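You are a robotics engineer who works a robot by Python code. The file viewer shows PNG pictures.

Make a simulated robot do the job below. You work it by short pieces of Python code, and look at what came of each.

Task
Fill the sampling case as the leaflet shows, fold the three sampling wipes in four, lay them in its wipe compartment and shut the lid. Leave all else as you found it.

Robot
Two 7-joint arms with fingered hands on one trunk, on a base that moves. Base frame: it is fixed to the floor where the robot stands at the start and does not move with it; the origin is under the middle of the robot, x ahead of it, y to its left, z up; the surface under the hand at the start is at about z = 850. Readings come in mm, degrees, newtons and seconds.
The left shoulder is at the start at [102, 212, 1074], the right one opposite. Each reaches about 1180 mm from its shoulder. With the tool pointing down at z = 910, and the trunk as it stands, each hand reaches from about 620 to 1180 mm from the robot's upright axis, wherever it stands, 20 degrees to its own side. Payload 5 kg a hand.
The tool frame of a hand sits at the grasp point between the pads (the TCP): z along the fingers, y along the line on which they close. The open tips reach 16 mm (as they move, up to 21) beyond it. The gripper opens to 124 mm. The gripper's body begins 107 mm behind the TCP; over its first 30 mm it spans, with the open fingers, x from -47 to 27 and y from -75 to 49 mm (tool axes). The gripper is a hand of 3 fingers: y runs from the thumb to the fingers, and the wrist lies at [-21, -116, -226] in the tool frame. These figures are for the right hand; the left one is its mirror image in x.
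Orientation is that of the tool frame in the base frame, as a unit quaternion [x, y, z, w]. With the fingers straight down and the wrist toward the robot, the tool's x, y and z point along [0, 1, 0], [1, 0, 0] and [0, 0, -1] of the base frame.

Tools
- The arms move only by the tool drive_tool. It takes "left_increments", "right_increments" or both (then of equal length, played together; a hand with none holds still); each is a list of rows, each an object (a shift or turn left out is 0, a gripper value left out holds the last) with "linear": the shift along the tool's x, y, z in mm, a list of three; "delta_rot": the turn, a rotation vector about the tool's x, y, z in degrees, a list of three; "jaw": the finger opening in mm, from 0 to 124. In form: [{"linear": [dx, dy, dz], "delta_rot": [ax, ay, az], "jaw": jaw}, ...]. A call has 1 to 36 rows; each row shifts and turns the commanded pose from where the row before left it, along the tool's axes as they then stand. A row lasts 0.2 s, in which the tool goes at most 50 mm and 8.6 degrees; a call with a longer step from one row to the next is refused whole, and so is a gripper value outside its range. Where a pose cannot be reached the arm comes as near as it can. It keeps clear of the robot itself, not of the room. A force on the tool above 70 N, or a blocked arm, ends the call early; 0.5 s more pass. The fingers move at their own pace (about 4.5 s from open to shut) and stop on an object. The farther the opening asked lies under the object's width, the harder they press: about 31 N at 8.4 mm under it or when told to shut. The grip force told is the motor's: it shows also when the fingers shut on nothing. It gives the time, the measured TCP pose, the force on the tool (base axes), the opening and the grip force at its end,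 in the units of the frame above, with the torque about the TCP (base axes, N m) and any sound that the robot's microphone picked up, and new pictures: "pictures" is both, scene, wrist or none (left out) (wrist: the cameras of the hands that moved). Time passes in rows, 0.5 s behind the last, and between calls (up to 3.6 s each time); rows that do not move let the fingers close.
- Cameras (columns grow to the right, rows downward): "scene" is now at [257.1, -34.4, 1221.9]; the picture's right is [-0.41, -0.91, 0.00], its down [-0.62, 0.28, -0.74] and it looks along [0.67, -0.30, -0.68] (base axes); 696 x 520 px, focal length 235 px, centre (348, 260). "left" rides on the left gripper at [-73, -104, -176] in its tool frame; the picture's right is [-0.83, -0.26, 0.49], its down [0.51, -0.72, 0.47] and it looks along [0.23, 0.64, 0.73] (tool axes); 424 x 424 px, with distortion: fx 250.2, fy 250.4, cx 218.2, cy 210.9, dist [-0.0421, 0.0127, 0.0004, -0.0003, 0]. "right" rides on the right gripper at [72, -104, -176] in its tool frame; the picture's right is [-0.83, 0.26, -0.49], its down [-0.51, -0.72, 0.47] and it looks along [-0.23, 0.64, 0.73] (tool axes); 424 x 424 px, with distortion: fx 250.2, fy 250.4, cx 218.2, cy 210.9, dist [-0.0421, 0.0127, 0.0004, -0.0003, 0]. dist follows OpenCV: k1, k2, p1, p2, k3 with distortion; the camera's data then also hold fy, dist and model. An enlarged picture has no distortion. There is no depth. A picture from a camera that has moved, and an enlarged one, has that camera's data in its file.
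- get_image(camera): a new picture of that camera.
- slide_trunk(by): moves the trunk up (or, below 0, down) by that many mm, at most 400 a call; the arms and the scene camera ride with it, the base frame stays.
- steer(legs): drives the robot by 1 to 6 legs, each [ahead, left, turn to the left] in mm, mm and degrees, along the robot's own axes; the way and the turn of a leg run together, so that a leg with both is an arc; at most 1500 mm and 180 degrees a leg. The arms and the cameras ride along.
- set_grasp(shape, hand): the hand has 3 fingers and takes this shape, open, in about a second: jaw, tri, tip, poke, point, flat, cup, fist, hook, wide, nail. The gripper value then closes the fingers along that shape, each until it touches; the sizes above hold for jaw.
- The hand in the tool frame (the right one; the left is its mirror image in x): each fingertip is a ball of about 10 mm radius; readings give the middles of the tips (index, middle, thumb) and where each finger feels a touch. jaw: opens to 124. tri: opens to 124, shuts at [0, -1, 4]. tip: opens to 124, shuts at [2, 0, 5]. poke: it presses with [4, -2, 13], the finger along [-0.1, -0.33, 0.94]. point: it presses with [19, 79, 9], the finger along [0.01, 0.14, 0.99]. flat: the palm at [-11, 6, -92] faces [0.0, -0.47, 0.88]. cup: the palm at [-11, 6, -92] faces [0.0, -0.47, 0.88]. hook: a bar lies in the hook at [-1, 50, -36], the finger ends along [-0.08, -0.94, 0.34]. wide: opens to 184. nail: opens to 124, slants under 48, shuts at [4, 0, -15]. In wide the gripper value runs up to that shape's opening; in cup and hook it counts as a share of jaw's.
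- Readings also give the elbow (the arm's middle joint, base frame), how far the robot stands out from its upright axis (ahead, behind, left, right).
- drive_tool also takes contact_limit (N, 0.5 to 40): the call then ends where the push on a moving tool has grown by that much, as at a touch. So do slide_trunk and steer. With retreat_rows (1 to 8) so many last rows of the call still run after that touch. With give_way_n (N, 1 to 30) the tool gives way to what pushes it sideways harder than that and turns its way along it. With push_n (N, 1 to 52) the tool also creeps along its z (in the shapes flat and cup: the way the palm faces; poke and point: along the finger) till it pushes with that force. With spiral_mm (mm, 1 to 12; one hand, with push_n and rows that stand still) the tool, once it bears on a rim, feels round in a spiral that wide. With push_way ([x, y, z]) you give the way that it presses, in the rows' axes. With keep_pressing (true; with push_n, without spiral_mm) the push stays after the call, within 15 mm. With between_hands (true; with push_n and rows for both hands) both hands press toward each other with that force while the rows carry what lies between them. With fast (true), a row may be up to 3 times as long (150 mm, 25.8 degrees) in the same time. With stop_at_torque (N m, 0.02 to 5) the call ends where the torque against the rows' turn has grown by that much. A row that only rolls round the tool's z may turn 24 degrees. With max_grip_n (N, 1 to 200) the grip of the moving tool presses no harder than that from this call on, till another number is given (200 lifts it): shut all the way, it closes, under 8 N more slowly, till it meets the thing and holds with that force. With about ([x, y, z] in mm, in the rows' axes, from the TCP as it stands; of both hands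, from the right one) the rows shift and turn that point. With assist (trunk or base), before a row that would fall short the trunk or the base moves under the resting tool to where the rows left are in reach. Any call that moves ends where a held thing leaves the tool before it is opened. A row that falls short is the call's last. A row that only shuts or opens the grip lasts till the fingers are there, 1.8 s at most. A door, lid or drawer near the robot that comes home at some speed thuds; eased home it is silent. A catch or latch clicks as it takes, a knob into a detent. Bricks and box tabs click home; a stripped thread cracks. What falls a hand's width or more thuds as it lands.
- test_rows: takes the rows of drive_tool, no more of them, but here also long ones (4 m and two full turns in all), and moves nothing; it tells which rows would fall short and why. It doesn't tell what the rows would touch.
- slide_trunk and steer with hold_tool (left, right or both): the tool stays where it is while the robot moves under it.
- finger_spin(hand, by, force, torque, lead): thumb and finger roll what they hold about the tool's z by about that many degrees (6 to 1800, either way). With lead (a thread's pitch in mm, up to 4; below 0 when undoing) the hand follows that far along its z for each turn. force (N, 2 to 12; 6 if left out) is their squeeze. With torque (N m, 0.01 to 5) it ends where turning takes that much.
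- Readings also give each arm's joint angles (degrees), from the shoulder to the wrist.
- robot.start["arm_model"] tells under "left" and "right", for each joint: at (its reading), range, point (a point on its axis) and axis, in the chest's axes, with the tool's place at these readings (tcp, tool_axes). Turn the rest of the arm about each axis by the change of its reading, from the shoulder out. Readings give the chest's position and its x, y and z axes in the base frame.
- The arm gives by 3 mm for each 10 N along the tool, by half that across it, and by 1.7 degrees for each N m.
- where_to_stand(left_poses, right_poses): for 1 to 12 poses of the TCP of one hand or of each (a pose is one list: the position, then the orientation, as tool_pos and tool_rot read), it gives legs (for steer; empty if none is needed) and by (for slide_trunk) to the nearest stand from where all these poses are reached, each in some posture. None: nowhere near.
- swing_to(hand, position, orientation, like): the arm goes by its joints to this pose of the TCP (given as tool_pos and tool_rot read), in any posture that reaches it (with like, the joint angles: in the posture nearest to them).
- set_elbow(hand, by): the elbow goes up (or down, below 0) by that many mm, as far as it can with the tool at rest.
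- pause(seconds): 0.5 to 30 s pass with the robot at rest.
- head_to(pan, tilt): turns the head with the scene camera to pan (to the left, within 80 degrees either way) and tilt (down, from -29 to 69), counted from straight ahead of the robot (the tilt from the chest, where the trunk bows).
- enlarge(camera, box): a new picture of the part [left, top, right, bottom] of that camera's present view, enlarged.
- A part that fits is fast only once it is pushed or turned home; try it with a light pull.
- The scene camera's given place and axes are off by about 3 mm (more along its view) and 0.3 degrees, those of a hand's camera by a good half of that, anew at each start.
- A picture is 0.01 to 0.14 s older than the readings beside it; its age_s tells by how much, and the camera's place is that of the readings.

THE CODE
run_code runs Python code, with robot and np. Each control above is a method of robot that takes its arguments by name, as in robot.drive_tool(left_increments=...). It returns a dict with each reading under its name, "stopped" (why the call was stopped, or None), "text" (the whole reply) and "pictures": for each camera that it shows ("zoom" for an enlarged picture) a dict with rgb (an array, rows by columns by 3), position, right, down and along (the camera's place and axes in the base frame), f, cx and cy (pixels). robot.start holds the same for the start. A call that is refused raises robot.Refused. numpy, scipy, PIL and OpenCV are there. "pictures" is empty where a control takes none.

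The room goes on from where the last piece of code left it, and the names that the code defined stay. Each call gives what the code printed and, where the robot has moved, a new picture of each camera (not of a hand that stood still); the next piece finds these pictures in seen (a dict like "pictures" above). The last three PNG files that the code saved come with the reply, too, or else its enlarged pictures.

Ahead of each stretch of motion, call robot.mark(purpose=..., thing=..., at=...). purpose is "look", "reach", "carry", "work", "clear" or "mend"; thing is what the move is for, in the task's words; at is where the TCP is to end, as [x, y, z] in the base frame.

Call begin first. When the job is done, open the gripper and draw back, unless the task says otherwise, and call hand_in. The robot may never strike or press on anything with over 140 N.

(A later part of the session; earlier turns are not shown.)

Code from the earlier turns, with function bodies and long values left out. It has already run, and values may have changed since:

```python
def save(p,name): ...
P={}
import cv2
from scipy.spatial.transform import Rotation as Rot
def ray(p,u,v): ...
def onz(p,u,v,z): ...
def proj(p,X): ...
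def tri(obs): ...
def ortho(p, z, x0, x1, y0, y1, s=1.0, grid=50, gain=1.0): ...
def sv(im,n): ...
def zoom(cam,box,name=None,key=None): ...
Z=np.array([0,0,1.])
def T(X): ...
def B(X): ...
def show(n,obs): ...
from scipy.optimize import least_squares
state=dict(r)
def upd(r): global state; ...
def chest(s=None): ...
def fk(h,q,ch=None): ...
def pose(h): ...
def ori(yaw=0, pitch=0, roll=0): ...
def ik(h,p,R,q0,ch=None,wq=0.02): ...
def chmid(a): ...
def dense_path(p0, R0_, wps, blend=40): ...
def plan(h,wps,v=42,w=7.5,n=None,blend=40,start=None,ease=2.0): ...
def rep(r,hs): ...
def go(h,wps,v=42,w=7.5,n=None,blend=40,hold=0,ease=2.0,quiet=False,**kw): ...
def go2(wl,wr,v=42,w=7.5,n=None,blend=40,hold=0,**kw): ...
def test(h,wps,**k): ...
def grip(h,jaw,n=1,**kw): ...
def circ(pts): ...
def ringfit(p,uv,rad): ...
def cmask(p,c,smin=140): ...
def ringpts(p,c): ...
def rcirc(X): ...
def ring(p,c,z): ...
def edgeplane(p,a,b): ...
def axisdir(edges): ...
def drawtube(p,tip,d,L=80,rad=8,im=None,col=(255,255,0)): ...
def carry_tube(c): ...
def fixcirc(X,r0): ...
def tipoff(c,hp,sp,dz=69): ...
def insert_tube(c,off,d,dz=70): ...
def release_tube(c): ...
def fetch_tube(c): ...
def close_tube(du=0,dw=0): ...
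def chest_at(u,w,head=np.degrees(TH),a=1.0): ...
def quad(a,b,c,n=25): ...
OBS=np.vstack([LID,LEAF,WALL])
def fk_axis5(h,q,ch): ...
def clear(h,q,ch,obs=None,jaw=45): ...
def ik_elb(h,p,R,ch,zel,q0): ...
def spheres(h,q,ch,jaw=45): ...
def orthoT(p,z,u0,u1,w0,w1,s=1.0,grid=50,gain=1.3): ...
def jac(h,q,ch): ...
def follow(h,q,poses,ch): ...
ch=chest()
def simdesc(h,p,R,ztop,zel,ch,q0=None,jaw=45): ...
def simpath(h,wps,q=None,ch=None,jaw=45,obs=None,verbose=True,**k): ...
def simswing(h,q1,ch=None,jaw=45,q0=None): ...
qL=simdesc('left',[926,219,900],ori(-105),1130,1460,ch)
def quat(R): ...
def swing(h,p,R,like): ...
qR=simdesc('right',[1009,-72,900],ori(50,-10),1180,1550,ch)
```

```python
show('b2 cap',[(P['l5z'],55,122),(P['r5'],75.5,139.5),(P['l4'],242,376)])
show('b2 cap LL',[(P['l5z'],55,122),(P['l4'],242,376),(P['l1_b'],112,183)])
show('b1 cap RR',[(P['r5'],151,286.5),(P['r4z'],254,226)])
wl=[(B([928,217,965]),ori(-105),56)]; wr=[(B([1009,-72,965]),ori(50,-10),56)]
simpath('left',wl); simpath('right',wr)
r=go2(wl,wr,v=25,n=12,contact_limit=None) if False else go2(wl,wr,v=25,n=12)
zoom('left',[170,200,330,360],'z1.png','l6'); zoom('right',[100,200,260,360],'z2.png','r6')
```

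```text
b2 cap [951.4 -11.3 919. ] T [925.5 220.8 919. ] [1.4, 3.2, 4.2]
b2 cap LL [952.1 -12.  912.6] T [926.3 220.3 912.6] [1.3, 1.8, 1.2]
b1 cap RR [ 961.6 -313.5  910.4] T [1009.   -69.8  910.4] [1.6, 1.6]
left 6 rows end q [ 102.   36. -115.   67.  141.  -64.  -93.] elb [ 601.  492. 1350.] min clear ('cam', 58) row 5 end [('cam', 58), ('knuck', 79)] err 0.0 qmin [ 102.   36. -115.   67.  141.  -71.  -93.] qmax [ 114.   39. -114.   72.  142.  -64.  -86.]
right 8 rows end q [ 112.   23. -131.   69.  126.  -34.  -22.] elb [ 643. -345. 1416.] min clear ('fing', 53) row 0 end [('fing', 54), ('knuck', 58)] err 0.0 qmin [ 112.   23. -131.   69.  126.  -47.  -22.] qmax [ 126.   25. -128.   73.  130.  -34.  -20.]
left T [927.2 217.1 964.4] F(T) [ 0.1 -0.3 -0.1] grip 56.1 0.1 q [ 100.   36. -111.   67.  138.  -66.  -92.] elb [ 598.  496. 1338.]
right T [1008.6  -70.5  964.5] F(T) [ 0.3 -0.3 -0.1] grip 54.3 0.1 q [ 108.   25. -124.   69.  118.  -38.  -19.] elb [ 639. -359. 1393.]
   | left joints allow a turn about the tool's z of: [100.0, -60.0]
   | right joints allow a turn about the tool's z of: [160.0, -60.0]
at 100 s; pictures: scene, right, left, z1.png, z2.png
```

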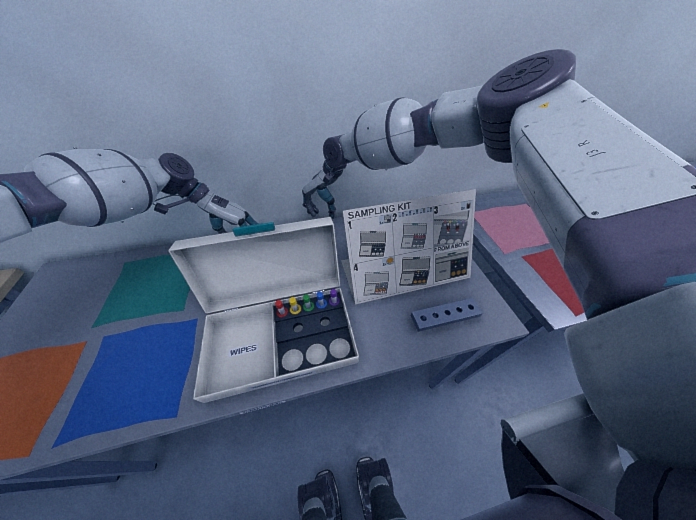

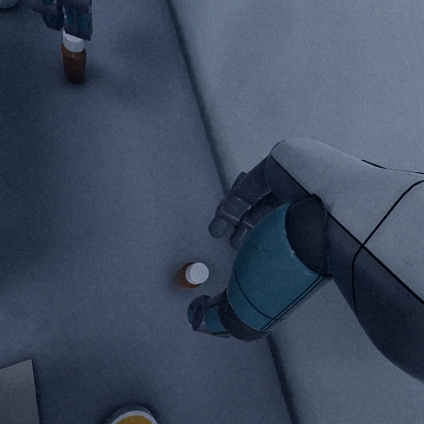

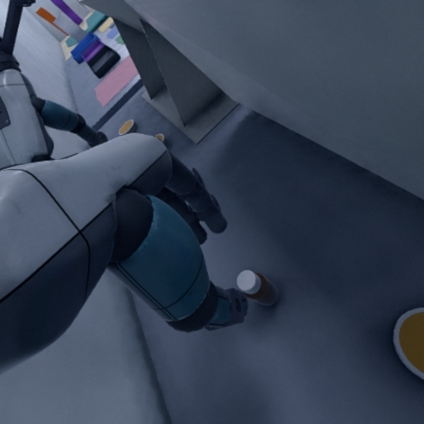

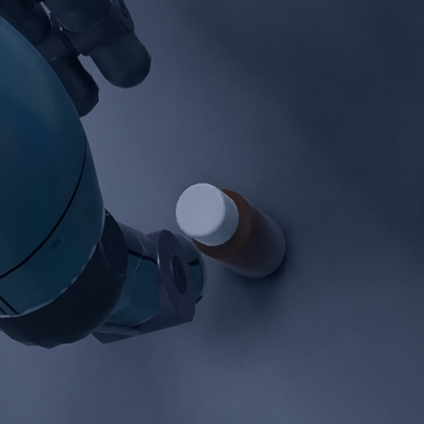

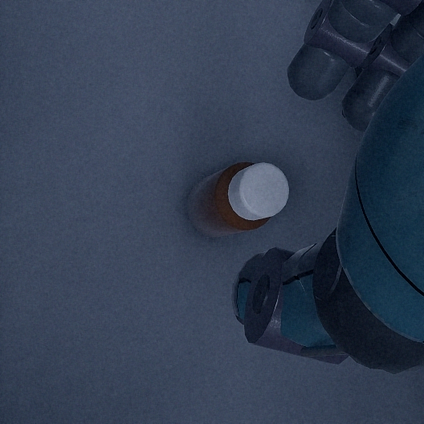

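```python
P['l6f']=seen['left']; P['r6f']=seen['right']
print('dish3',T(onz(P['l6f'],127,126,866)),'dish1',T(onz(P['l6f'],158,139,866)))
show('b1',[(P['r6'],264,187),(P['r5'],151,286.5),(P['r4z'],254,226)])
show('b1',[(P['r6'],264,187),(P['r4z'],254,226)])
show('b2',[(P['l6'],200,210),(P['l5z'],55,122),(P['l1_b'],112,183)])
show('b2',[(P['l6'],200,210),(P['l5z'],55,122)])
p=zoom('right',[40,20,110,90],'z1.png','b2side')
def drawcyl(p,base,prof,d=Z,im=None,col=(255,255,0)):
    im=np.clip(p['rgb']*1.6,0,255).astype(np.uint8).copy() if im is None else im
    a=np.cross(d,[1,0,0]); a/=np.linalg.norm(a); b=np.cross(d,a)
    for s,rr in prof:
        X=np.array([base+s*d+rr*(np.cos(t)*a+np.sin(t)*b) for t in np.linspace(0,2*np.pi,40)])
        cv2.polylines(im,[np.round((proj(p,X)-.5)*8).astype(np.int32)],True,col,1,cv2.LINE_AA,3)
    return im
BP=[(0,13),(42,13),(60,9.5)]
sv(np.hstack([drawcyl(P['b2side'],B([926,221,851]),BP),drawcyl(P['r6'],B([1009,-71,851]),BP),drawcyl(P['l6'],B([926,221,851]),BP)]),'o1.png')
zoom('left',[100,100,180,160],'z2.png')
```

```text
dish3 [ 951.5 -398.2  866. ] dish1 [ 907.1 -212.6  866. ]
b1 [ 961.6 -313.8  911.1] T [1009.1  -70.   911.1] [0.8, 2.0, 1.3]
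b1 [ 963.4 -314.5  908.9] T [1010.9  -70.3  908.9] [0.1, 0.1]
b2 [951.  -11.1 914.5] T [925.  220.9 914.5] [0.4, 0.5, 0.1]
b2 [951.  -12.6 911.1] T [925.4 219.5 911.1] [0.3, 0.3]
at 100 s; pictures: z1.png, o1.png, z2.png
```

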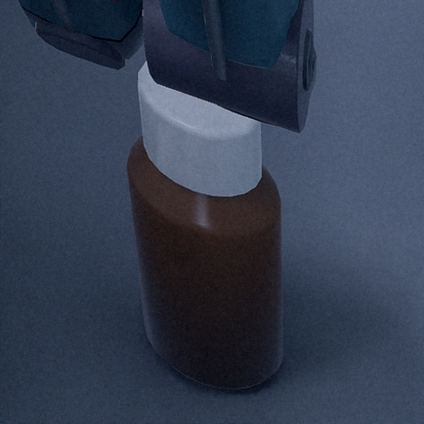

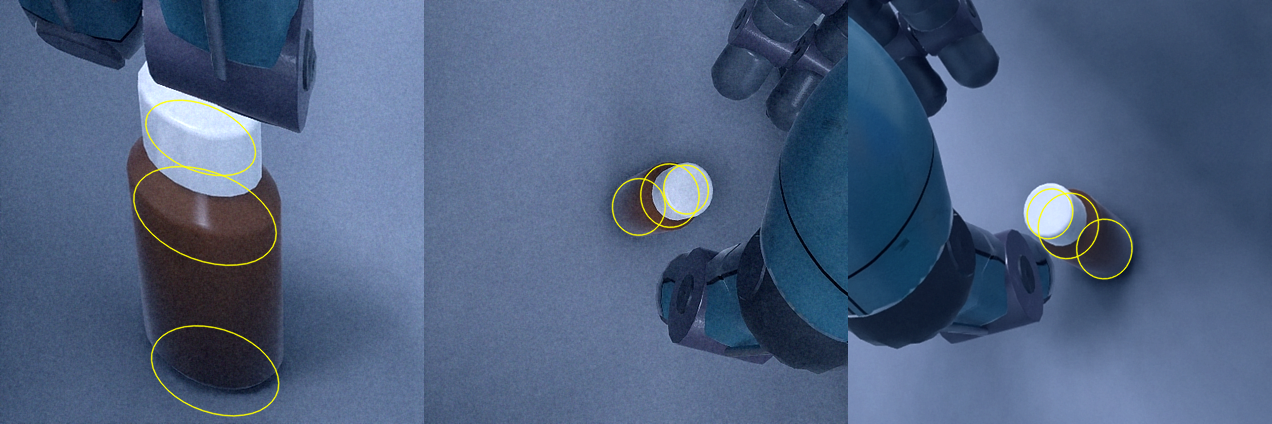

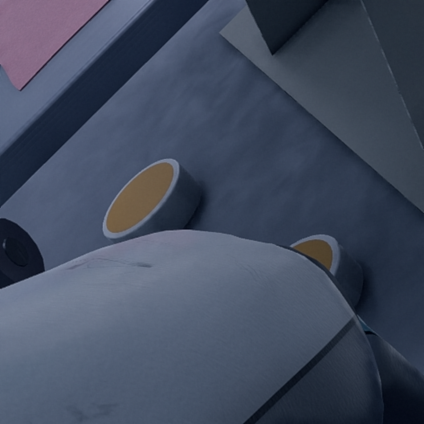

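```python
def intool(h,p,u,v,z):
    pp,R=pose(h); o,d=ray(p,u,v); o=R.T@(o-pp); d=R.T@d; return o+d*(z-o[2])/d[2]
a=zoom('left',[190,200,250,260],None,'lt'); b=zoom('right',[186,200,246,260],None,'rt')
ims=[]
for h,p in (('left',a),('right',b)):
    pp,R=pose(h); im=np.clip(p['rgb']*2.0,0,255).astype(np.uint8).copy()
    for t in state[h+'_fingertips']:
        X=pp+R@np.array(t); uv=proj(p,X); dd=(X-p['position'])@p['along']
        cv2.circle(im,tuple(int(x) for x in uv),int(10*p['f']/dd),(255,0,0),1)
    ims.append(im); print(state[h+'_fingertips'],p['f'])
sv(np.hstack(ims),'o1.png')
show('bh1',[(P['c1h'],68,233),(P['r3_case'],259,166)])
show('bh2',[(P['c1h'],233,308),(P['r3_case'],267,268)])
show('bh1 s',[(P['c1h'],68,233),(P['H_case'],253.5,238)])
for z in (873,877,881): print(z,T(onz(P['c1h'],68,233,z)),T(onz(P['c1h'],233,308,z)),T(onz(P['c1s2'],189,337,z)),T(onz(P['c1s2'],389.5,337.5,z)))
```

```text
[[-8.6, 37.8, 4.9], [15.4, 38.5, 5.7], [-0.2, -38.6, 3.3]] 1763.1
[[10.0, 36.9, 5.4], [-15.6, 38.5, 5.7], [-0.3, -38.5, 3.6]] 1765.6
bh1 [614.7 -77.7 876.9] T [615.1  74.4 876.9] [1.1, 1.1]
bh2 [ 595.5 -154.7  876.7] T [615.2  -5.  876.7] [1.0, 1.0]
bh1 s [616.5 -75.6 868.3] T [616.3  76.8 868.3] [2.1, 2.1]
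873 [615.1  74.2 873. ] [615.2  -6.  873. ] [613.3  78.5 873. ] [613.3  -1.1 873. ]
877 [614.1  73.7 877. ] [614.2  -5.3 877. ] [610.4  78.1 877. ] [610.4  -1.  877. ]
881 [613.2  73.2 881. ] [613.3  -4.7 881. ] [607.4  77.7 881. ] [607.4  -0.9 881. ]
at 100 s; pictures: o1.png
```

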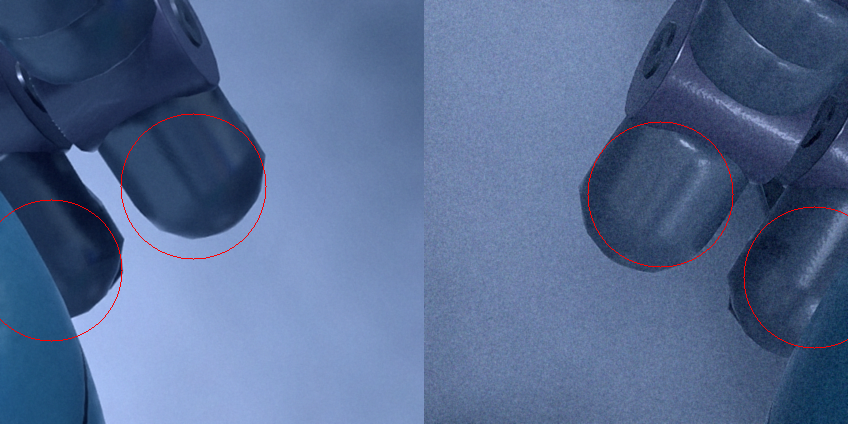

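```python
RR_=ori(50,-6); RL_=ori(-105)
pr=B([1010,-70.2,903])-RR_@np.array([0.3,-2.5,4.5]); pl=B([925.2,220,905])-RL_@np.array([1,2.4,4.5])
wl=[(pl,RL_,46)]; wr=[(pr,RR_,46)]
simpath('left',wl); simpath('right',wr)
r=go2(wl,wr,v=15,contact_limit=6)
zoom('left',[166,200,306,340],'z1.png','l7'); zoom('right',[130,200,270,340],'z2.png','r7')
print(T(pl),T(pr))
```

```text
left 3 rows end q [  96.   35. -111.   64.  138.  -64.  -95.] elb [ 600.  488. 1308.] min clear ('fore', 35) row 2 end [('fore', 35), ('cam', 39)] err 0.0 qmin [  96.   35. -111.   64.  137.  -65.  -95.] qmax [  99.   36. -111.   66.  138.  -64.  -92.]
right 3 rows end q [ 103.   25. -123.   67.  118.  -31.  -21.] elb [ 639. -362. 1351.] min clear ('fore', 32) row 2 end [('fore', 32), ('fing', 53)] err 0.0 qmin [ 103.   25. -124.   67.  118.  -36.  -21.] qmax [ 107.   25. -123.   69.  118.  -31.  -19.]
left T [924.4 222.4 909.6] F(T) [-0.  -0.2  0.1] grip 47.3 0.1 q [  96.   36. -110.   64.  137.  -64.  -95.] elb [ 599.  490. 1307.]
right T [1011.9  -68.7  907.6] F(T) [ 0.4 -0.4 -0.4] grip 46.9 0.1 q [ 103.   26. -123.   67.  117.  -31.  -21.] elb [ 639. -364. 1350.]
   | left joints allow a turn about the tool's z of: [100.0, -60.0]
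   | right joints allow a turn about the tool's z of: [10.0, -60.0]
[924.9 222.6 909.5] [1012.1  -68.1  907.2]
at 103 s; pictures: scene, right, left, z1.png, z2.png
```

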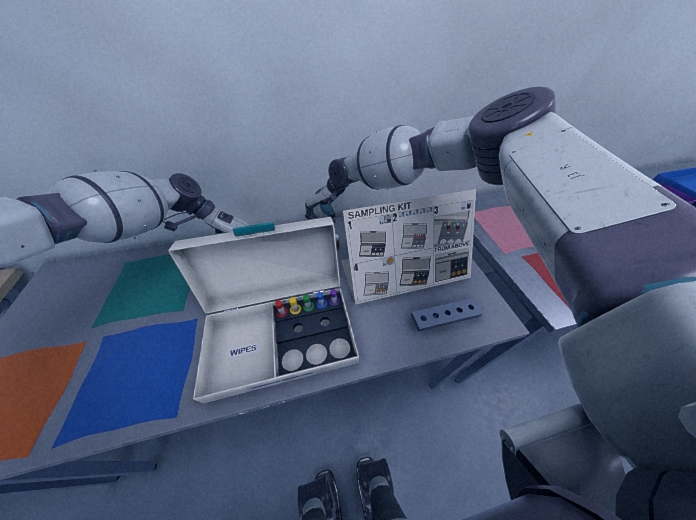

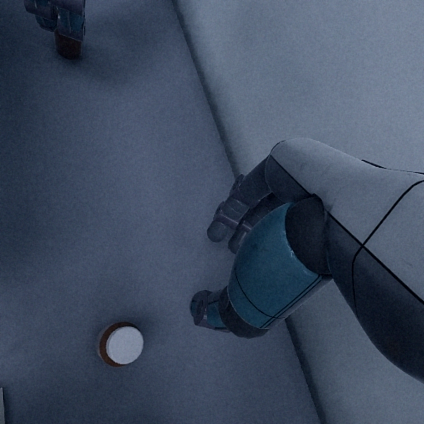

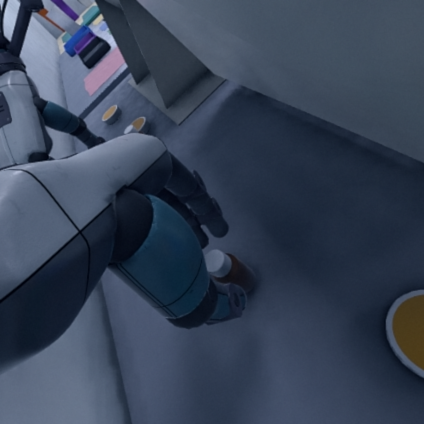

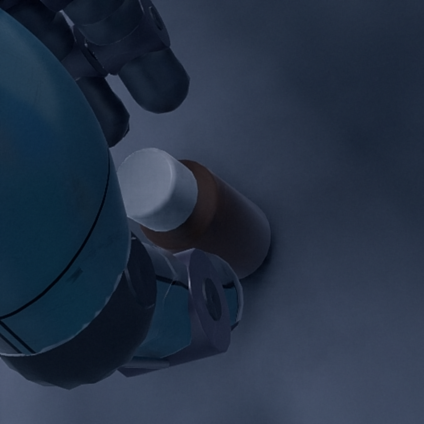

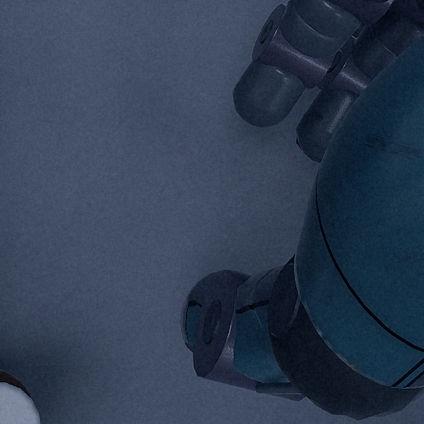

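```python
P['r7f']=seen['right']; P['l7f']=seen['left']
print(r['text'])
p=zoom('right',[70,290,170,390],'z1.png','r7b')
zoom('left',[90,90,170,150],'z2.png','l7b')
print(T(onz(P['r7f'],125,344,910)))
print(T(onz(P['l7f'],128,130,910)))
```

```text
time: 103.1
left_tool_pos: [950.7, -9.5, 909.6]
left_tool_rot: [0.968, -0.252, 0.0, 0.0]
left_wrist_force: [-0.1, -0.2, 0.1]
left_torque: [0.04, -0.03, 0.01]
left_grip_width: 47.3
left_grip_force: 0.1
left_shape: jaw
left_fingertips: [[-7.8, 33.3, 4.2], [15.3, 32.2, 5.2], [0.1, -34.0, 2.4]]
left_joint angles: [95.9, 35.6, -110.3, 64.2, 137.1, -63.8, -94.6]
left_elbow: [699.8, 329.1, 1307.1]
right_tool_pos: [964.7, -313.1, 907.6]
right_tool_rot: [0.454, 0.889, -0.046, -0.024]
right_wrist_force: [0.3, -0.5, -0.4]
right_torque: [0.1, 0.02, 0.03]
right_grip_width: 46.9
right_grip_force: 0.1
right_shape: jaw
right_fingertips: [[9.0, 32.6, 5.4], [-15.7, 33.8, 5.2], [0.0, -34.3, 2.9]]
right_joint angles: [102.9, 25.5, -122.8, 67.3, 117.4, -31.1, -21.4]
right_elbow: [531.0, -509.0, 1350.0]
left joints allow a turn about the tool's z of: [100.0, -60.0]
right joints allow a turn about the tool's z of: [10.0, -60.0]
trunk travel left (down, up): [-543.0, 20.0]
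robot x, y, heading: [175.6, -17.5, -14.2]
stands out: [910.0, 260.0, 550.0, 490.0]
chest position: [175.6, -16.7, 1364.2]
chest axes: [[0.9497, -0.2388, -0.2025], [0.2438, 0.9698, -0.0001], [0.1964, -0.0493, 0.9793]]
head pan, tilt: [-14.0, 50.0]
[ 925.3 -102.   910. ]
[ 927.  -112.6  910. ]
at 103 s; pictures: z1.png, z2.png
```

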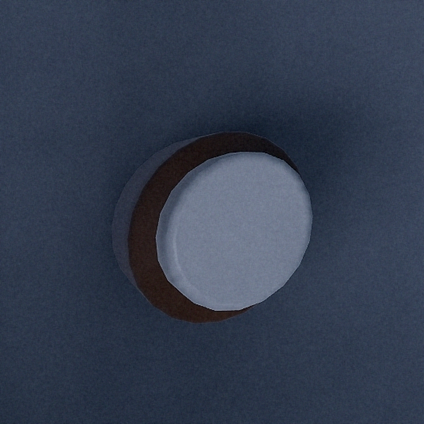

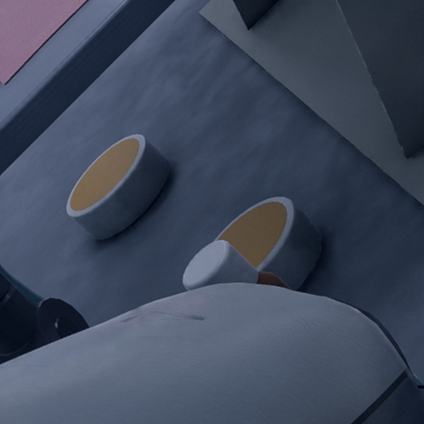

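```python
show('b1 new',[(P['r7b'],243,230),(P['l7b'],207,264)])
print(fixcirc([T(onz(P['r7b'],u,v,910)) for u,v in [(256,152),(302,176),(313,216),(292,274),(246,309),(175,240)]],10.5))
ch=chest()
for yaw,pit,rol in [(90,0,0),(105,0,0),(120,0,0),(105,-6,0),(90,0,10),(90,0,-10),(105,0,10),(105,0,-10),(75,-6,10),(75,-6,-10)]:
    for zel in (1330,1400):
        q,e=ik_elb('right',B([925,-102,908]),ori(yaw,pit,rol),ch,zel,np.array(state['right_joint angles'])); pts=fk('right',q,ch)[2]
        print(yaw,pit,rol,q.round(0),round(e,1),'elb',T(pts[3]).round(0),'wr',T(pts[5]).round(0),clear('right',q,ch))
```

```text
b1 new [ 872.4 -324.9  913.6] T [ 925.2 -102.6  913.6] [0.5, 0.5]
[ 926.6 -102.8]
90 0 0 [ 100.   34. -117.   72.  139.  -47.  -78.] 0.0 elb [ 608. -426. 1330.] wr [ 946. -218. 1133.] [('fore', 7), ('cam', 16)]
90 0 0 [ 109.   28. -136.   72.  162.  -42.  -91.] 0.0 elb [ 627. -389. 1389.] wr [ 946. -218. 1133.] [('cam', 16), ('fore', 24)]
105 0 0 [ 100.   30. -119.   65.  144.  -58.  -94.] 0.0 elb [ 625. -394. 1330.] wr [ 976. -208. 1133.] [('fore', 20), ('cam', 43)]
105 0 0 [ 107.   25. -135.   65.  162.  -54. -103.] 0.0 elb [ 639. -364. 1376.] wr [ 976. -208. 1133.] [('fore', 34), ('cam', 43)]
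120 0 0 [ 100.   25. -122.   58.  147.  -68. -108.] 0.0 elb [ 641. -358. 1330.] wr [1001. -192. 1133.] [('fore', 31), ('cam', 76)]
120 0 0 [ 106.   21. -136.   58.  162.  -65. -115.] 0.0 elb [ 651. -331. 1366.] wr [1001. -192. 1133.] [('fore', 44), ('cam', 76)]
105 -6 0 [ 100.   30. -116.   68.  134.  -57.  -86.] 0.0 elb [ 625. -393. 1330.] wr [ 969. -185. 1144.] [('fore', 25), ('cam', 35)]
105 -6 0 [ 110.   22. -139.   68.  160.  -50.  -99.] 0.0 elb [ 644. -346. 1399.] wr [ 969. -185. 1144.] [('cam', 35), ('fore', 44)]
90 0 10 [ 100.   28. -121.   62.  149.  -57.  -80.] 0.0 elb [ 629. -385. 1330.] wr [ 985. -218. 1126.] [('fore', 19), ('cam', 43)]
90 0 10 [ 105.   25. -133.   62.  162.  -55.  -86.] 0.0 elb [ 639. -364. 1361.] wr [ 985. -218. 1126.] [('fore', 31), ('cam', 43)]
90 0 -10 [  99.   38. -115.   81.  129.  -36.  -76.] 0.0 elb [ 589. -456. 1330.] wr [ 907. -218. 1134.] [('cam', -1), ('fore', 0)]
90 0 -10 [ 110.   32. -136.   81.  158.  -29.  -94.] 0.0 elb [ 613. -416. 1399.] wr [ 907. -218. 1134.] [('cam', -1), ('fore', 19)]
105 0 10 [ 100.   23. -125.   54.  153.  -69.  -94.] 0.0 elb [ 646. -342. 1329.] wr [1013. -198. 1126.] [('fore', 32), ('cam', 72)]
105 0 10 [ 103.   20. -134.   54.  162.  -67.  -98.] 0.0 elb [ 652. -327. 1349.] wr [1013. -198. 1126.] [('fore', 39), ('cam', 72)]
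105 0 -10 [ 100.   35. -116.   74.  139.  -47.  -96.] 0.0 elb [ 603. -433. 1330.] wr [ 937. -219. 1134.] [('fore', 4), ('cam', 25)]
105 0 -10 [ 109.   29. -135.   74.  162.  -42. -109.] 0.0 elb [ 623. -397. 1390.] wr [ 937. -219. 1134.] [('fore', 22), ('cam', 25)]
75 -6 10 [ 100.   32. -117.   69.  134.  -49.  -56.] 0.0 elb [ 616. -411. 1330.] wr [ 959. -207. 1137.] [('fore', 15), ('cam', 21)]
75 -6 10 [ 110.   25. -140.   69.  162.  -42.  -71.] 0.0 elb [ 638. -363. 1399.] wr [ 959. -207. 1137.] [('cam', 21), ('fore', 35)]
75 -6 -10 [  99.   39. -113.   86.  102.  -34.  -39.] 0.0 elb [ 587. -458. 1330.] wr [ 884. -186. 1145.] [('cam', -17), ('fore', 7)]
75 -6 -10 [ 110.   33. -132.   86.  121.  -23.  -48.] 0.0 elb [ 609. -422. 1400.] wr [ 884. -186. 1145.] [('cam', -17), ('fore', 13)]
at 103 s; pictures: none, as the robot has not moved
```

```python
print('left cap in tool',intool('left',P['l7'],146,181,-3))
RR_=ori(120,-4)
pr=B([926,-102.7,903.5])-RR_@np.array([0.3,-2.5,4.5]); 
p,R=pose('right')
wr=[(p+Z*42,R,54,25),(pr+Z*45,RR_)]
q=simpath('right',wr); simpath('right',[(pr,RR_)],q=q)
pl,Rl=pose('left')
robot.mark(purpose='mend',thing='brown bottle that moved behind the leaflet',at=pr.tolist())
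r=go2([(pl,Rl,0)],wr,v=30,max_grip_n=14)
print(circ(state['left_touch']))
zoom('left',[166,200,306,340],'z1.png','l8'); zoom('right',[130,200,270,340],'z2.png','r8')
```

```text
left cap in tool [ 0.9  1.7 -3. ]
right 12 rows end q [  97.   29. -104.   64.  128.  -73.  -95.] elb [ 626. -388. 1313.] min clear ('fore', 39) row 0 end [('fore', 51), ('cam', 71)] err 0.0 qmin [  97.   26. -123.   64.  117.  -73.  -95.] qmax [ 105.   30. -104.   69.  128.  -32.  -21.]
right 3 rows end q [  94.   28. -105.   61.  128.  -71.  -98.] elb [ 628. -378. 1289.] min clear ('fore', 17) row 2 end [('fore', 17), ('cam', 68)] err 0.0 qmin [  94.   28. -105.   61.  128.  -73.  -98.] qmax [  96.   29. -105.   63.  128.  -71.  -96.]
left T [924.4 222.3 909.4] F(T) [ 0.  -0.2  0.5] grip 12.8 13.7 q [  96.   36. -110.   64.  137.  -64.  -95.] elb [ 599.  489. 1307.]
right T [ 925.  -100.3  952.5] F(T) [ 0.3 -0.7 -0.6] grip 52.8 0.0 q [  96.   29. -104.   64.  128.  -73.  -96.] elb [ 625. -389. 1312.]
   | left_touch: [[-4.1, 7.9, 5.2], [9.4, 9.9, 8.1], [0.7, -8.5, 4.6]]
   | left joints allow a turn about the tool's z of: [100.0, -60.0]
   | right joints allow a turn about the tool's z of: [60.0, -90.0]
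(array([3.8, 1.3]), np.float64(10.273746592762745))
at 106 s; pictures: scene, right, left, z1.png, z2.png
```

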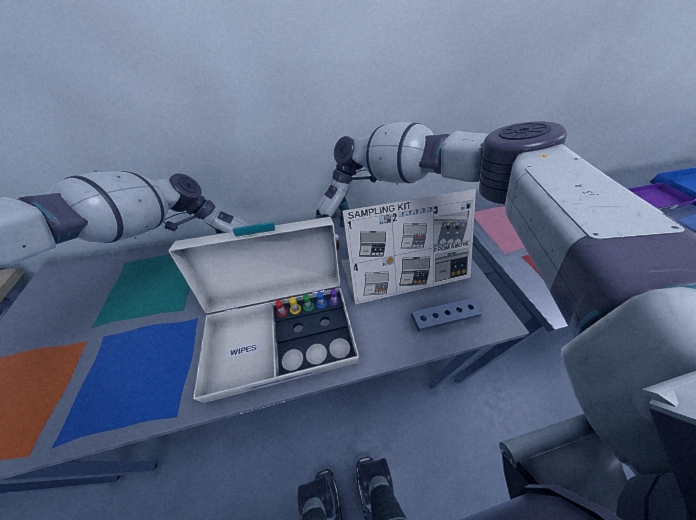

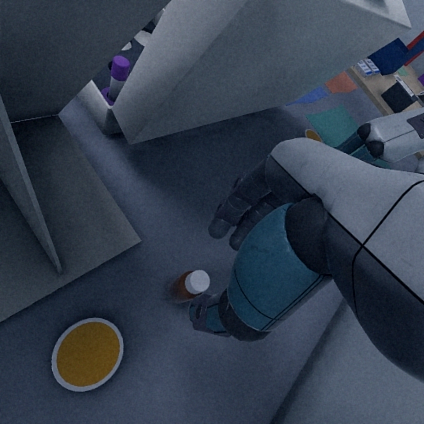

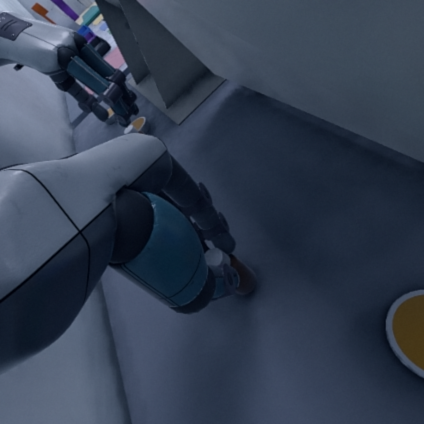

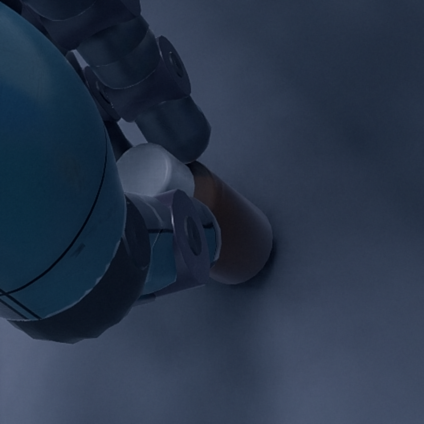

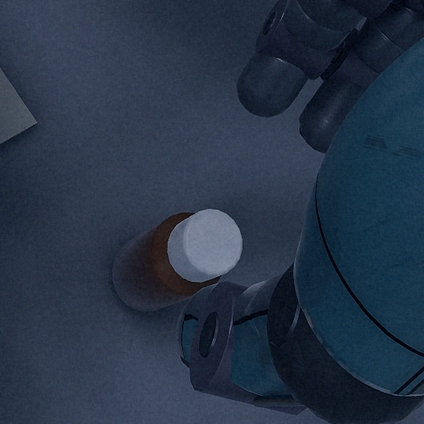

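```python
P['r8f']=seen['right']
p=zoom('scene',[320,175,500,310],'z1.png','s8')
zoom('right',[40,305,140,405],'z2.png','r8d')
show('b1',[(P['r8'],213,243),(P['r7b'],243,230),(P['l7b'],207,264)])
print(T(onz(P['r8'],213,243,910)),T(onz(P['r8'],213,243,912)))
show('leaf TL',[(P['r4z'],133,196),(P['H'],386,180),(P['S'],364,114),(P['r1'],54,120),(P['s4'],342,210)])
show('leaf TR',[(P['H'],516,180),(P['S'],537,107),(P['R'],302,146),(P['r1'],210,252),(P['s4'],476,190)])
show('lid outer R',[(P['r4z'],106,160),(P['l4z'],389,366),(P['l5'],197,100)])
show('lid rim R',[(P['r4z'],39,163),(P['l5'],210,81),(P['H_all'],523,68)])
show('lid rim L',[(P['r3_all'],265,37),(P['H_all'],76,65),(P['S'],124,131),(P['s4'],168,250)])
```

```text
b1 [ 873.4 -325.6  913.4] T [ 926.5 -103.   913.4] [2.3, 0.8, 1.7]
[ 929.2 -101.5  910. ] [ 928.9 -102.5  912. ]
leaf TL [ 762.4 -299.1 1113.4] T [ 812.3 -104.4 1113.4] [1.7, 3.3, 1.8, 2.9, 3.1]
leaf TR [ 665.7 -708.1 1110.7] T [ 818.2 -524.6 1110.7] [3.3, 1.4, 3.2, 7.8, 2.7]
lid outer R [ 768.2 -266.  1103.8] T [ 809.8  -70.9 1103.8] [1.5, 4.4, 3.0]
lid rim R [ 726.7 -255.4 1109. ] T [ 767.   -70.7 1109. ] [1.7, 4.4, 3.7]
lid rim L [ 824.1  132.4 1111.7] T [ 767.   329.2 1111.7] [2.7, 3.9, 1.4, 2.2]
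at 106 s; pictures: z1.png, z2.png
```

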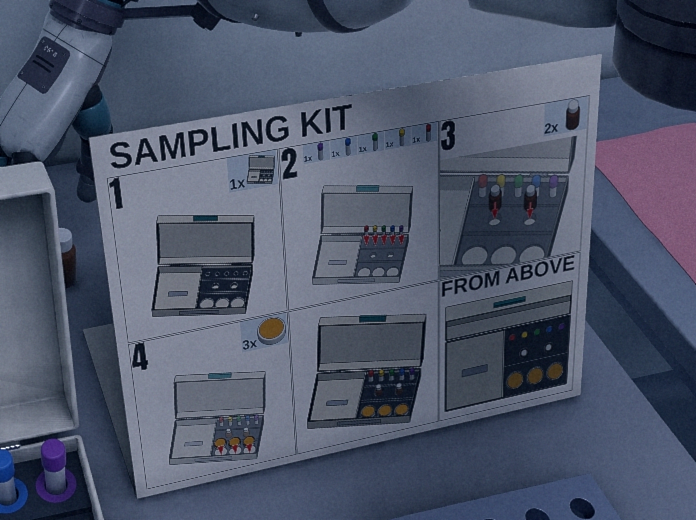

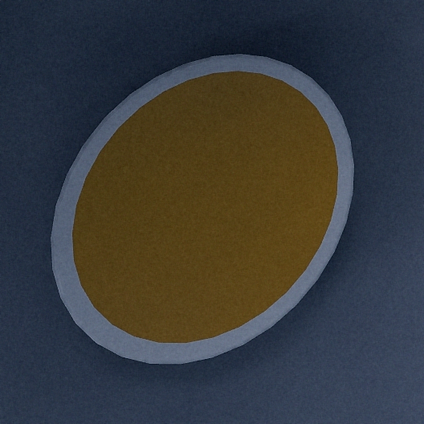

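```python
pr=B([929,-102.3,904.5])-RR_@np.array([0.3,-2.5,4.5])
robot.mark(purpose='reach',thing='brown bottle behind the leaflet',at=pr.tolist())
r=upd(robot.set_elbow(hand='right',by=60)); rep(r,['right'])
simpath('right',[(pr,RR_)])
r=go('right',[(pr,RR_,46)],v=15,contact_limit=6)
zoom('right',[130,200,270,340],'z2.png','r9')
```

```text
right T [ 925.8 -100.5  953.5] F(T) [ 0.3 -0.3  0.8] grip 53.0 0.0 q [ 106.   25. -125.   64.  147.  -66. -104.] elb [ 639. -361. 1378.]
   | left_touch: [[-3.1, 8.0, 4.7], [9.1, 9.4, 6.9], [0.9, -9.3, 3.9]]
right 3 rows end q [ 102.   23. -125.   60.  147.  -65. -106.] elb [ 644. -349. 1348.] min clear ('fore', 40) row 2 end [('fore', 40), ('cam', 71)] err 0.0 qmin [ 102.   23. -125.   60.  147.  -66. -106.] qmax [ 105.   25. -125.   63.  147.  -65. -105.]
right T [927.3 -99.8 907.3] F(T) [ 0.2 -0.5 -0.1] grip 46.9 0.2 q [  98.   26. -114.   60.  136.  -68. -102.] elb [ 636. -364. 1316.]
   | left_touch: [[-4.3, 8.5, 4.2], [10.1, 10.0, 8.5], [0.3, -9.2, 4.0]]
   | right joints allow a turn about the tool's z of: [60.0, -90.0]
at 110 s; pictures: scene, right, z2.png
```

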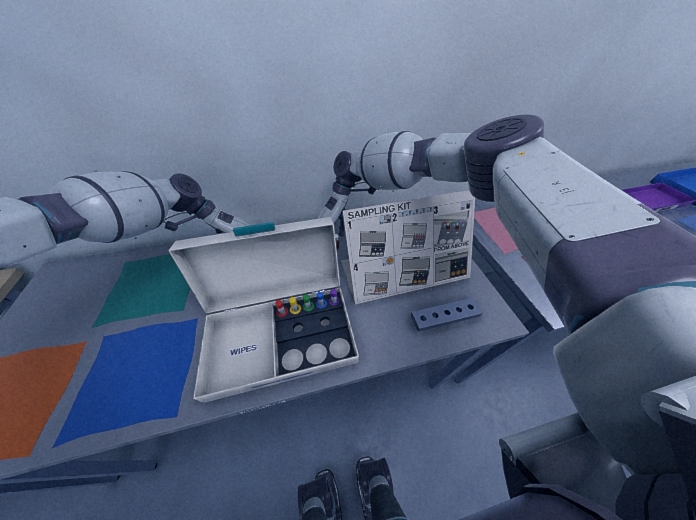

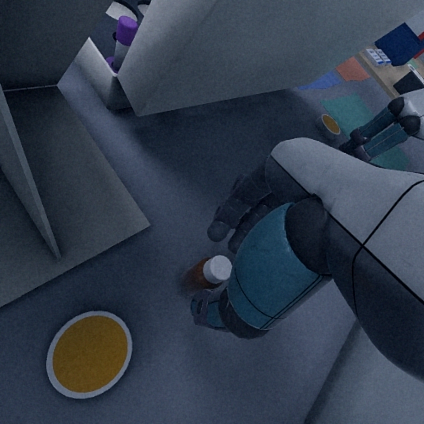

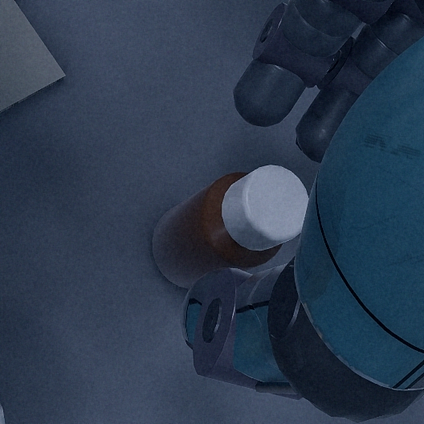

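```python
c=intool('right',P['r9'],277,195,-3); print(c)
show('b1',[(P['r8'],213,243),(P['r9'],277,195)])
p,R=pose('right')
r=go('right',[(p+R@np.array([c[0]-0.3,c[1]+2.5,0])*0.7,R,0)],hold=7,max_grip_n=14)
print(circ(state['right_touch']))
zoom('right',[130,200,270,340],'z2.png','r10')
zoom('right',[30,295,150,415],None,'r10d')
P['r10f']=robot.get_image(camera='right')['pictures']['right']
```

```text
[-0.1  0.3 -3. ]
b1 [ 871.  -333.8  929.6] T [ 926.1 -111.5  929.6] [0.9, 0.9]
right T [925.7 -97.4 907.6] F(T) [ 0.5 -0.2  0.4] grip 12.8 13.8 q [  98.   26. -114.   61.  136.  -68. -101.] elb [ 636. -365. 1317.]
   | left_mean force: [0.0, -0.26, 0.51]
   | left_touch: [[-3.6, 8.7, 4.1], [9.9, 9.5, 8.3], [1.2, -9.5, 4.8]]
   | right_mean force: [0.44, -0.33, -0.12]
   | right_touch: [[4.1, 8.9, 5.5], [-10.4, 9.3, 12.8], [-0.5, -11.3, 6.2]]
   | right joints allow a turn about the tool's z of: [60.0, -90.0]
(array([-3.4, -0. ]), np.float64(11.6515333769087))
at 112 s; pictures: scene, right, z2.png
```

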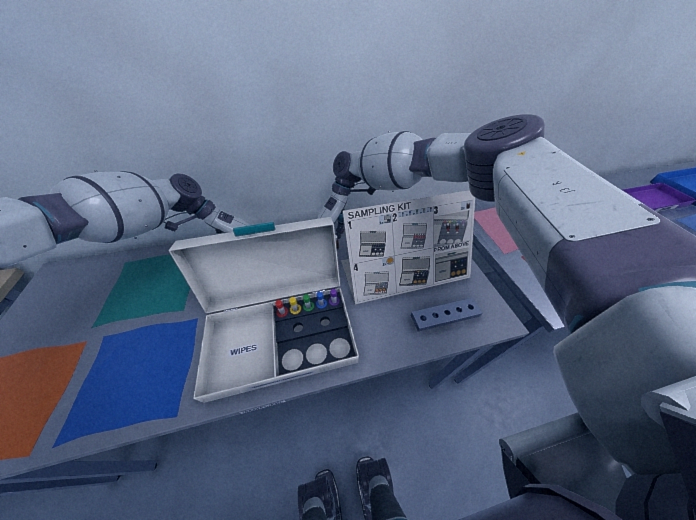

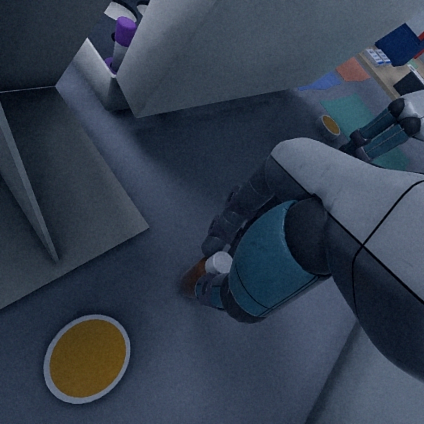

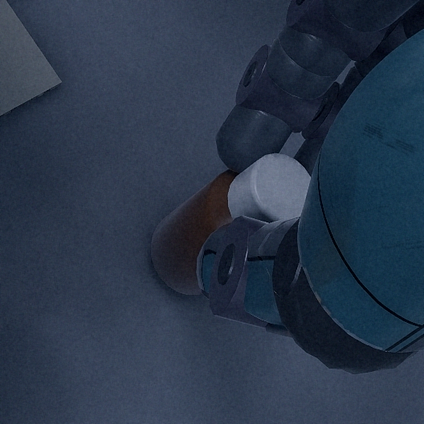

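```python
pl,Rl=pose('left'); pr,Rr=pose('right')
wr=[(B([928,-98,1225]),Rr,None,60),(B([625,-10,1225]),ori(85,-4),None,90),(B([612,-6,965]),ori(80,-4))]
wl=[(B([926,222,1225]),Rl,None,60),(B([660,260,1225]),ori(-85),None,60),(B([612,250,1120]),ori(-80))]
simpath('right',wr,jaw=20); simpath('left',wl,jaw=20)
print(robot.test_rows(right_increments=plan('right',wr)[0])['text'])
print(robot.test_rows(left_increments=plan('left',wl)[0])['text'])
def minobj(h,wps,drop,rad):
    _,ps=plan(h,wps); return min(np.linalg.norm(OBS-(T(p)-[0,0,drop]),axis=1).min() for p,_,_ in ps)-rad
print(minobj('right',wr,50,14),minobj('left',wl,50,14))
```

```text
right 22 rows end q [ 124.   35. -141.  129.   62.  -18.   25.] elb [ 579. -440. 1489.] min clear ('fore', 35) row 0 end [('tips', 74), ('fing', 81)] err 0.0 qmin [  98.   26. -146.   61.   62.  -82. -101.] qmax [ 142.   45. -111.  132.  141.  -13.   25.]
left 18 rows end q [ 129.   77. -122.  132.  111.  -50.  -35.] elb [ 324.  698. 1407.] min clear ('cam', 38) row 0 end [('tips', 117), ('fing', 126)] err 0.0 qmin [  96.   36. -122.   65.  111.  -77.  -94.] qmax [ 132.   77. -108.  132.  140.  -50.  -35.]
every row is in reach
right fingertips at the last pose, as now bent (base frame): [[591.0, -136.0, 958.0], [613.0, -148.0, 958.0], [585.0, -172.0, 962.0]]
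every row is in reach
left fingertips at the last pose, as now bent (base frame): [[645.0, 79.0, 1117.0], [669.0, 77.0, 1117.0], [656.0, 109.0, 1118.0]]
48.22771927511738 48.0003776113397
at 112 s; pictures: scene
```

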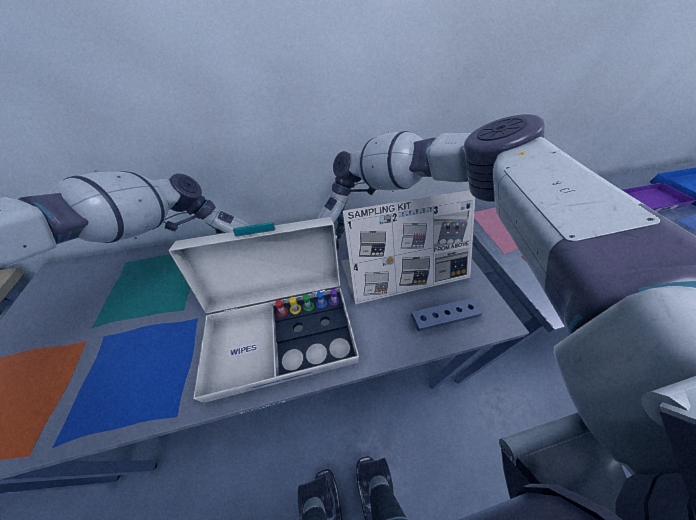

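```python
robot.mark(purpose='carry',thing='two brown bottles',at=B([615,-5,912]).tolist())
r=go2(wl,wr,v=38)
zoom('right',[110,210,270,370],'z1.png','t')
uv=proj(P['s5'],B([612,0,900])); print(uv)
zoom('scene',[uv[0]-45,uv[1]-35,uv[0]+45,uv[1]+33],'z2.png','s')
```

```text
left T [ 613.   248.4 1121.2] F(T) [ 0.2  0.  -0.4] grip 13.6 13.6 q [ 129.   77. -122.  132.  111.  -50.  -35.] elb [ 326.  697. 1408.]
right T [613.   -4.7 965.7] F(T) [-0.1 -0.2 -0.7] grip 11.0 14.3 q [ 112.   44. -126.  129.   70.  -31.   11.] elb [ 558. -493. 1406.]
   | left_touch: [[-4.0, 7.7, 4.0], [10.0, 8.7, 8.2], [1.6, -10.2, 2.8]]
   | right_touch: [[5.2, 9.8, 5.0], [-10.5, 8.9, 14.1], [0.3, -10.7, 6.2]]
   | left joints allow a turn about the tool's z of: [170.0, -40.0]
   | right joints allow a turn about the tool's z of: [140.0, -200.0]
[324.6 319. ]
at 117 s; pictures: scene, right, left, z1.png, z2.png
```

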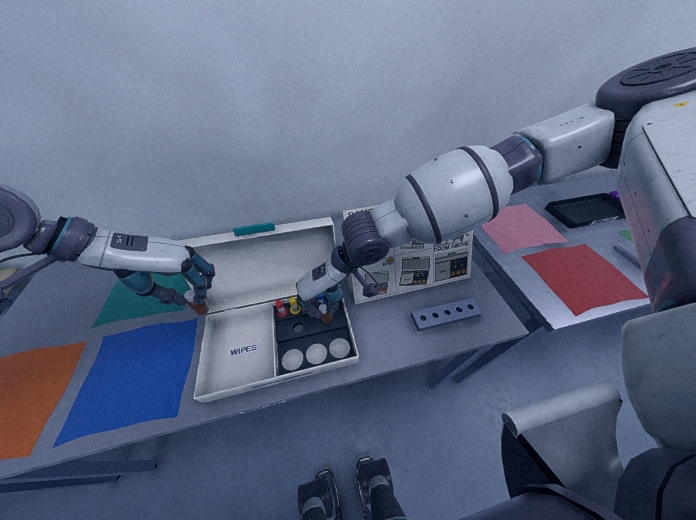

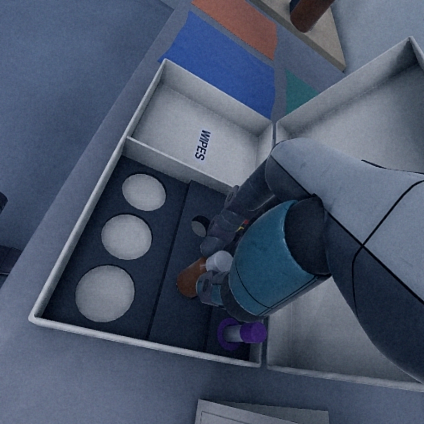

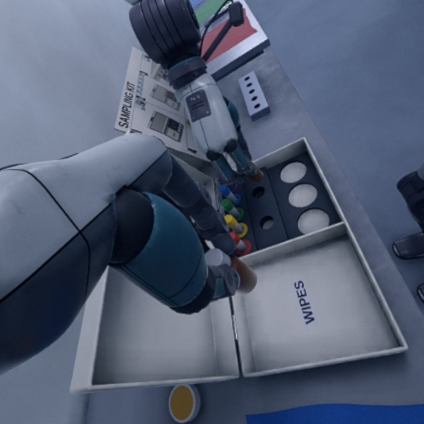

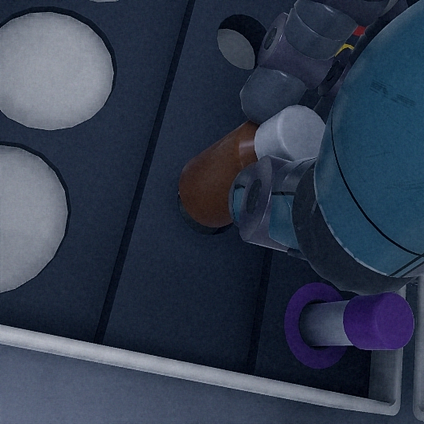

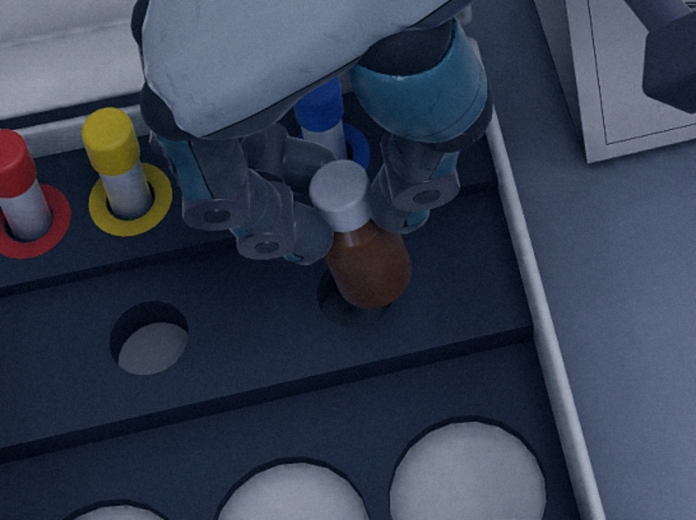

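```python
P['r11f']=seen['right']; P['l11f']=seen['left']
zoom('left',[225,155,305,235],'z1.png','l11')
zoom('right',[165,205,255,305],'z2.png','r11')
zoom('left',[176,215,276,315],'z3.png','l11b')
```

```text
at 117 s; pictures: z1.png, z2.png, z3.png
```

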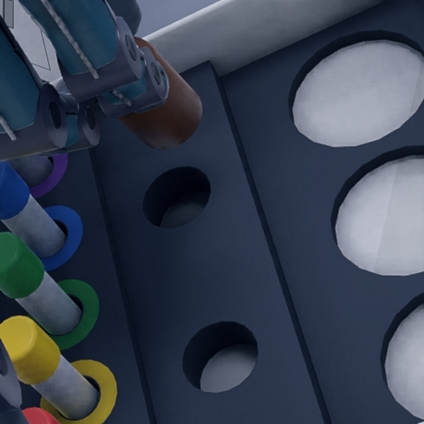

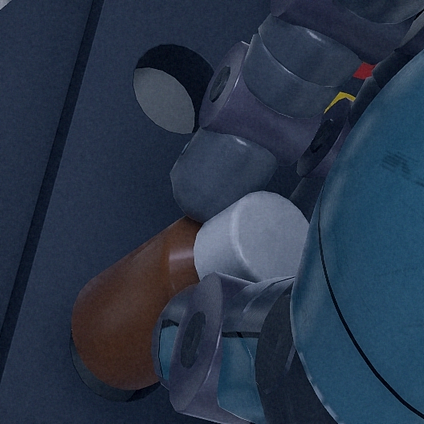

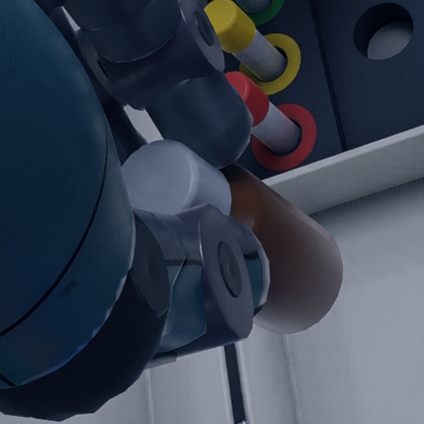

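```python
def holec(p,pts,z,r0=None):
    X=[T(onz(p,u,v,z)) for u,v in pts]
    return circ(X) if r0 is None else fixcirc(X,r0)
hr=holec(P['r11'],[(133,75),(150,48),(175,43),(200,55),(145,115),(170,131),(190,133)],877); print('right h1',hr)
hs=T(onz(P['s'],149,338,877)); hl=T(onz(P['l11'],220.5,356.5,877)); print('scene',hs,'left',hl,'left h2',T(onz(P['l11'],177,197,877)))
print('right h2',holec(P['r11'],[(71,340),(80,378),(100,396),(125,402),(145,396)],877,hr[1]),'scene h2',holec(P['s'],[(317,293),(325,275),(328,318),(352,326),(378,318)],877,hr[1]))
BODY=[(0,12),(1,13.3),(3,14),(10,14),(20,14),(30,14),(40,14),(44,13)]; CAP=[(47,10.5),(53,10.5),(58.5,10.5),(60,9.5)]
def silres(p,off,uv,base,d,prof):
    o,r_=ray(p,*uv); o=o+off; best=1e9
    pr=np.array(prof); ss=np.linspace(pr[0,0],pr[-1,0],40); rs=np.interp(ss,pr[:,0],pr[:,1])
    C=base+ss[:,None]*d; t=((C-o)@d)/(r_@d); X=o+t[:,None]*r_
    return (np.linalg.norm(X-C,axis=1)-rs).min()
def fitbody(views,x0):
    def f(x):
        d=B([x[3]/57.3,x[4]/57.3,1]); d/=np.linalg.norm(d); base=B(x[:3])
        return [silres(p,B([*off,0]),uv,base,d,prof) for p,off,prof,pts in views for uv in pts]
    s=least_squares(f,x0,diff_step=1e-4); print('base',s.x[:3],'lean',s.x[3:],'rms',np.sqrt(np.mean(s.fun**2)).round(2))
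    d=B([s.x[3]/57.3,s.x[4]/57.3,1]); return B(s.x[:3]),d/np.linalg.norm(d)
os_=hr[0]-hs[:2]; ol=hr[0]-hl[:2]
views=[(P['r11'],[0,0],BODY,[(80,290),(71,320),(80,356),(100,380),(130,390),(158,382),(130,254),(180,219)]),(P['r11'],[0,0],CAP,[(245,198),(270,192),(295,203),(205,225),(194,255)]),
(P['s'],os_,BODY,[(345,298),(365,308),(385,306),(403,292),(411,270),(327,260),(400,237)]),(P['s'],os_,CAP,[(310,185),(320,165),(340,159),(360,167),(368,190)]),
(P['l11'],ol,BODY,[(140,138),(160,149),(182,145),(197,128),(202,108),(160,55)])]
base,d=fitbody(views,[612,-8,912,0.1,3])
```

```text
right h1 (array([620. ,  75.8]), np.float64(15.140864085516709))
scene [616.   79.2 877. ] left [617.2  75.3 877. ] left h2 [617.4  -4.1 877. ]
right h2 [620.   -4.2] scene h2 [616.3  -0.9]
base [605.7 -11.9 913.1] lean [8.4 9.1] rms 0.54
at 117 s; pictures: none, as the robot has not moved
```

```python
PROF=[(0,12),(3,14),(42,14),(47,10.5),(60,10)]
sv(np.hstack([drawcyl(P['r11'],base,PROF,d),cv2.resize(drawcyl(P['s'],base-B([*os_,0]),PROF,d),(568,424)),drawcyl(P['l11'],base-B([*ol,0]),PROF,d)]),'o1.png')
def upright(h,base,d,target):
    p,R=pose(h); ax=np.cross(d,Z); s=np.linalg.norm(ax); Q=Rot.from_rotvec(ax/s*np.arcsin(s)).as_matrix()
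    return target+Q@(p-base),Q@R
p1,R1=upright('right',base,d,B([620,-4,884])); print(T(p1))
simpath('right',[(p1,R1)],jaw=20)
r=go('right',[(p1+Z*10,R1,None,6),(p1,R1)],v=12,w=4)
zoom('left',[225,155,305,235],'z1.png','l12')
zoom('right',[160,225,250,315],'z2.png','r12')
zoom('scene',[uv[0]-45,uv[1]-35,uv[0]+45,uv[1]+33],None,'s12')
sv(np.hstack([P['r12']['rgb'],P['l12']['rgb']]),'z1.png'); save(P['s12'],'z2.png')
```

```text
[619.6  -5.2 937.6]
right 4 rows end q [ 101.   51. -122.  130.   48.  -25.   18.] elb [ 519. -536. 1339.] min clear ('tips', 61) row 3 end [('tips', 61), ('fing', 75)] err 0.0 qmin [ 101.   44. -126.  129.   48.  -30.   12.] qmax [ 111.   51. -122.  130.   68.  -25.   18.]
right T [619.4  -4.7 936.9] F(T) [ 0.3 -0.3 -0.7] grip 11.0 14.2 q [ 100.   51. -121.  130.   48.  -25.   17.] elb [ 518. -537. 1336.]
   | left_touch: [[-4.4, 8.3, 4.2], [10.2, 9.4, 8.3], [1.1, -10.1, 3.2]]
   | right_touch: [[5.2, 9.8, 4.6], [-9.5, 8.9, 14.1], [0.0, -10.9, 6.2]]
   | right joints allow a turn about the tool's z of: [140.0, -10.0]
at 119 s; pictures: scene, right, o1.png, z1.png, z2.png
```

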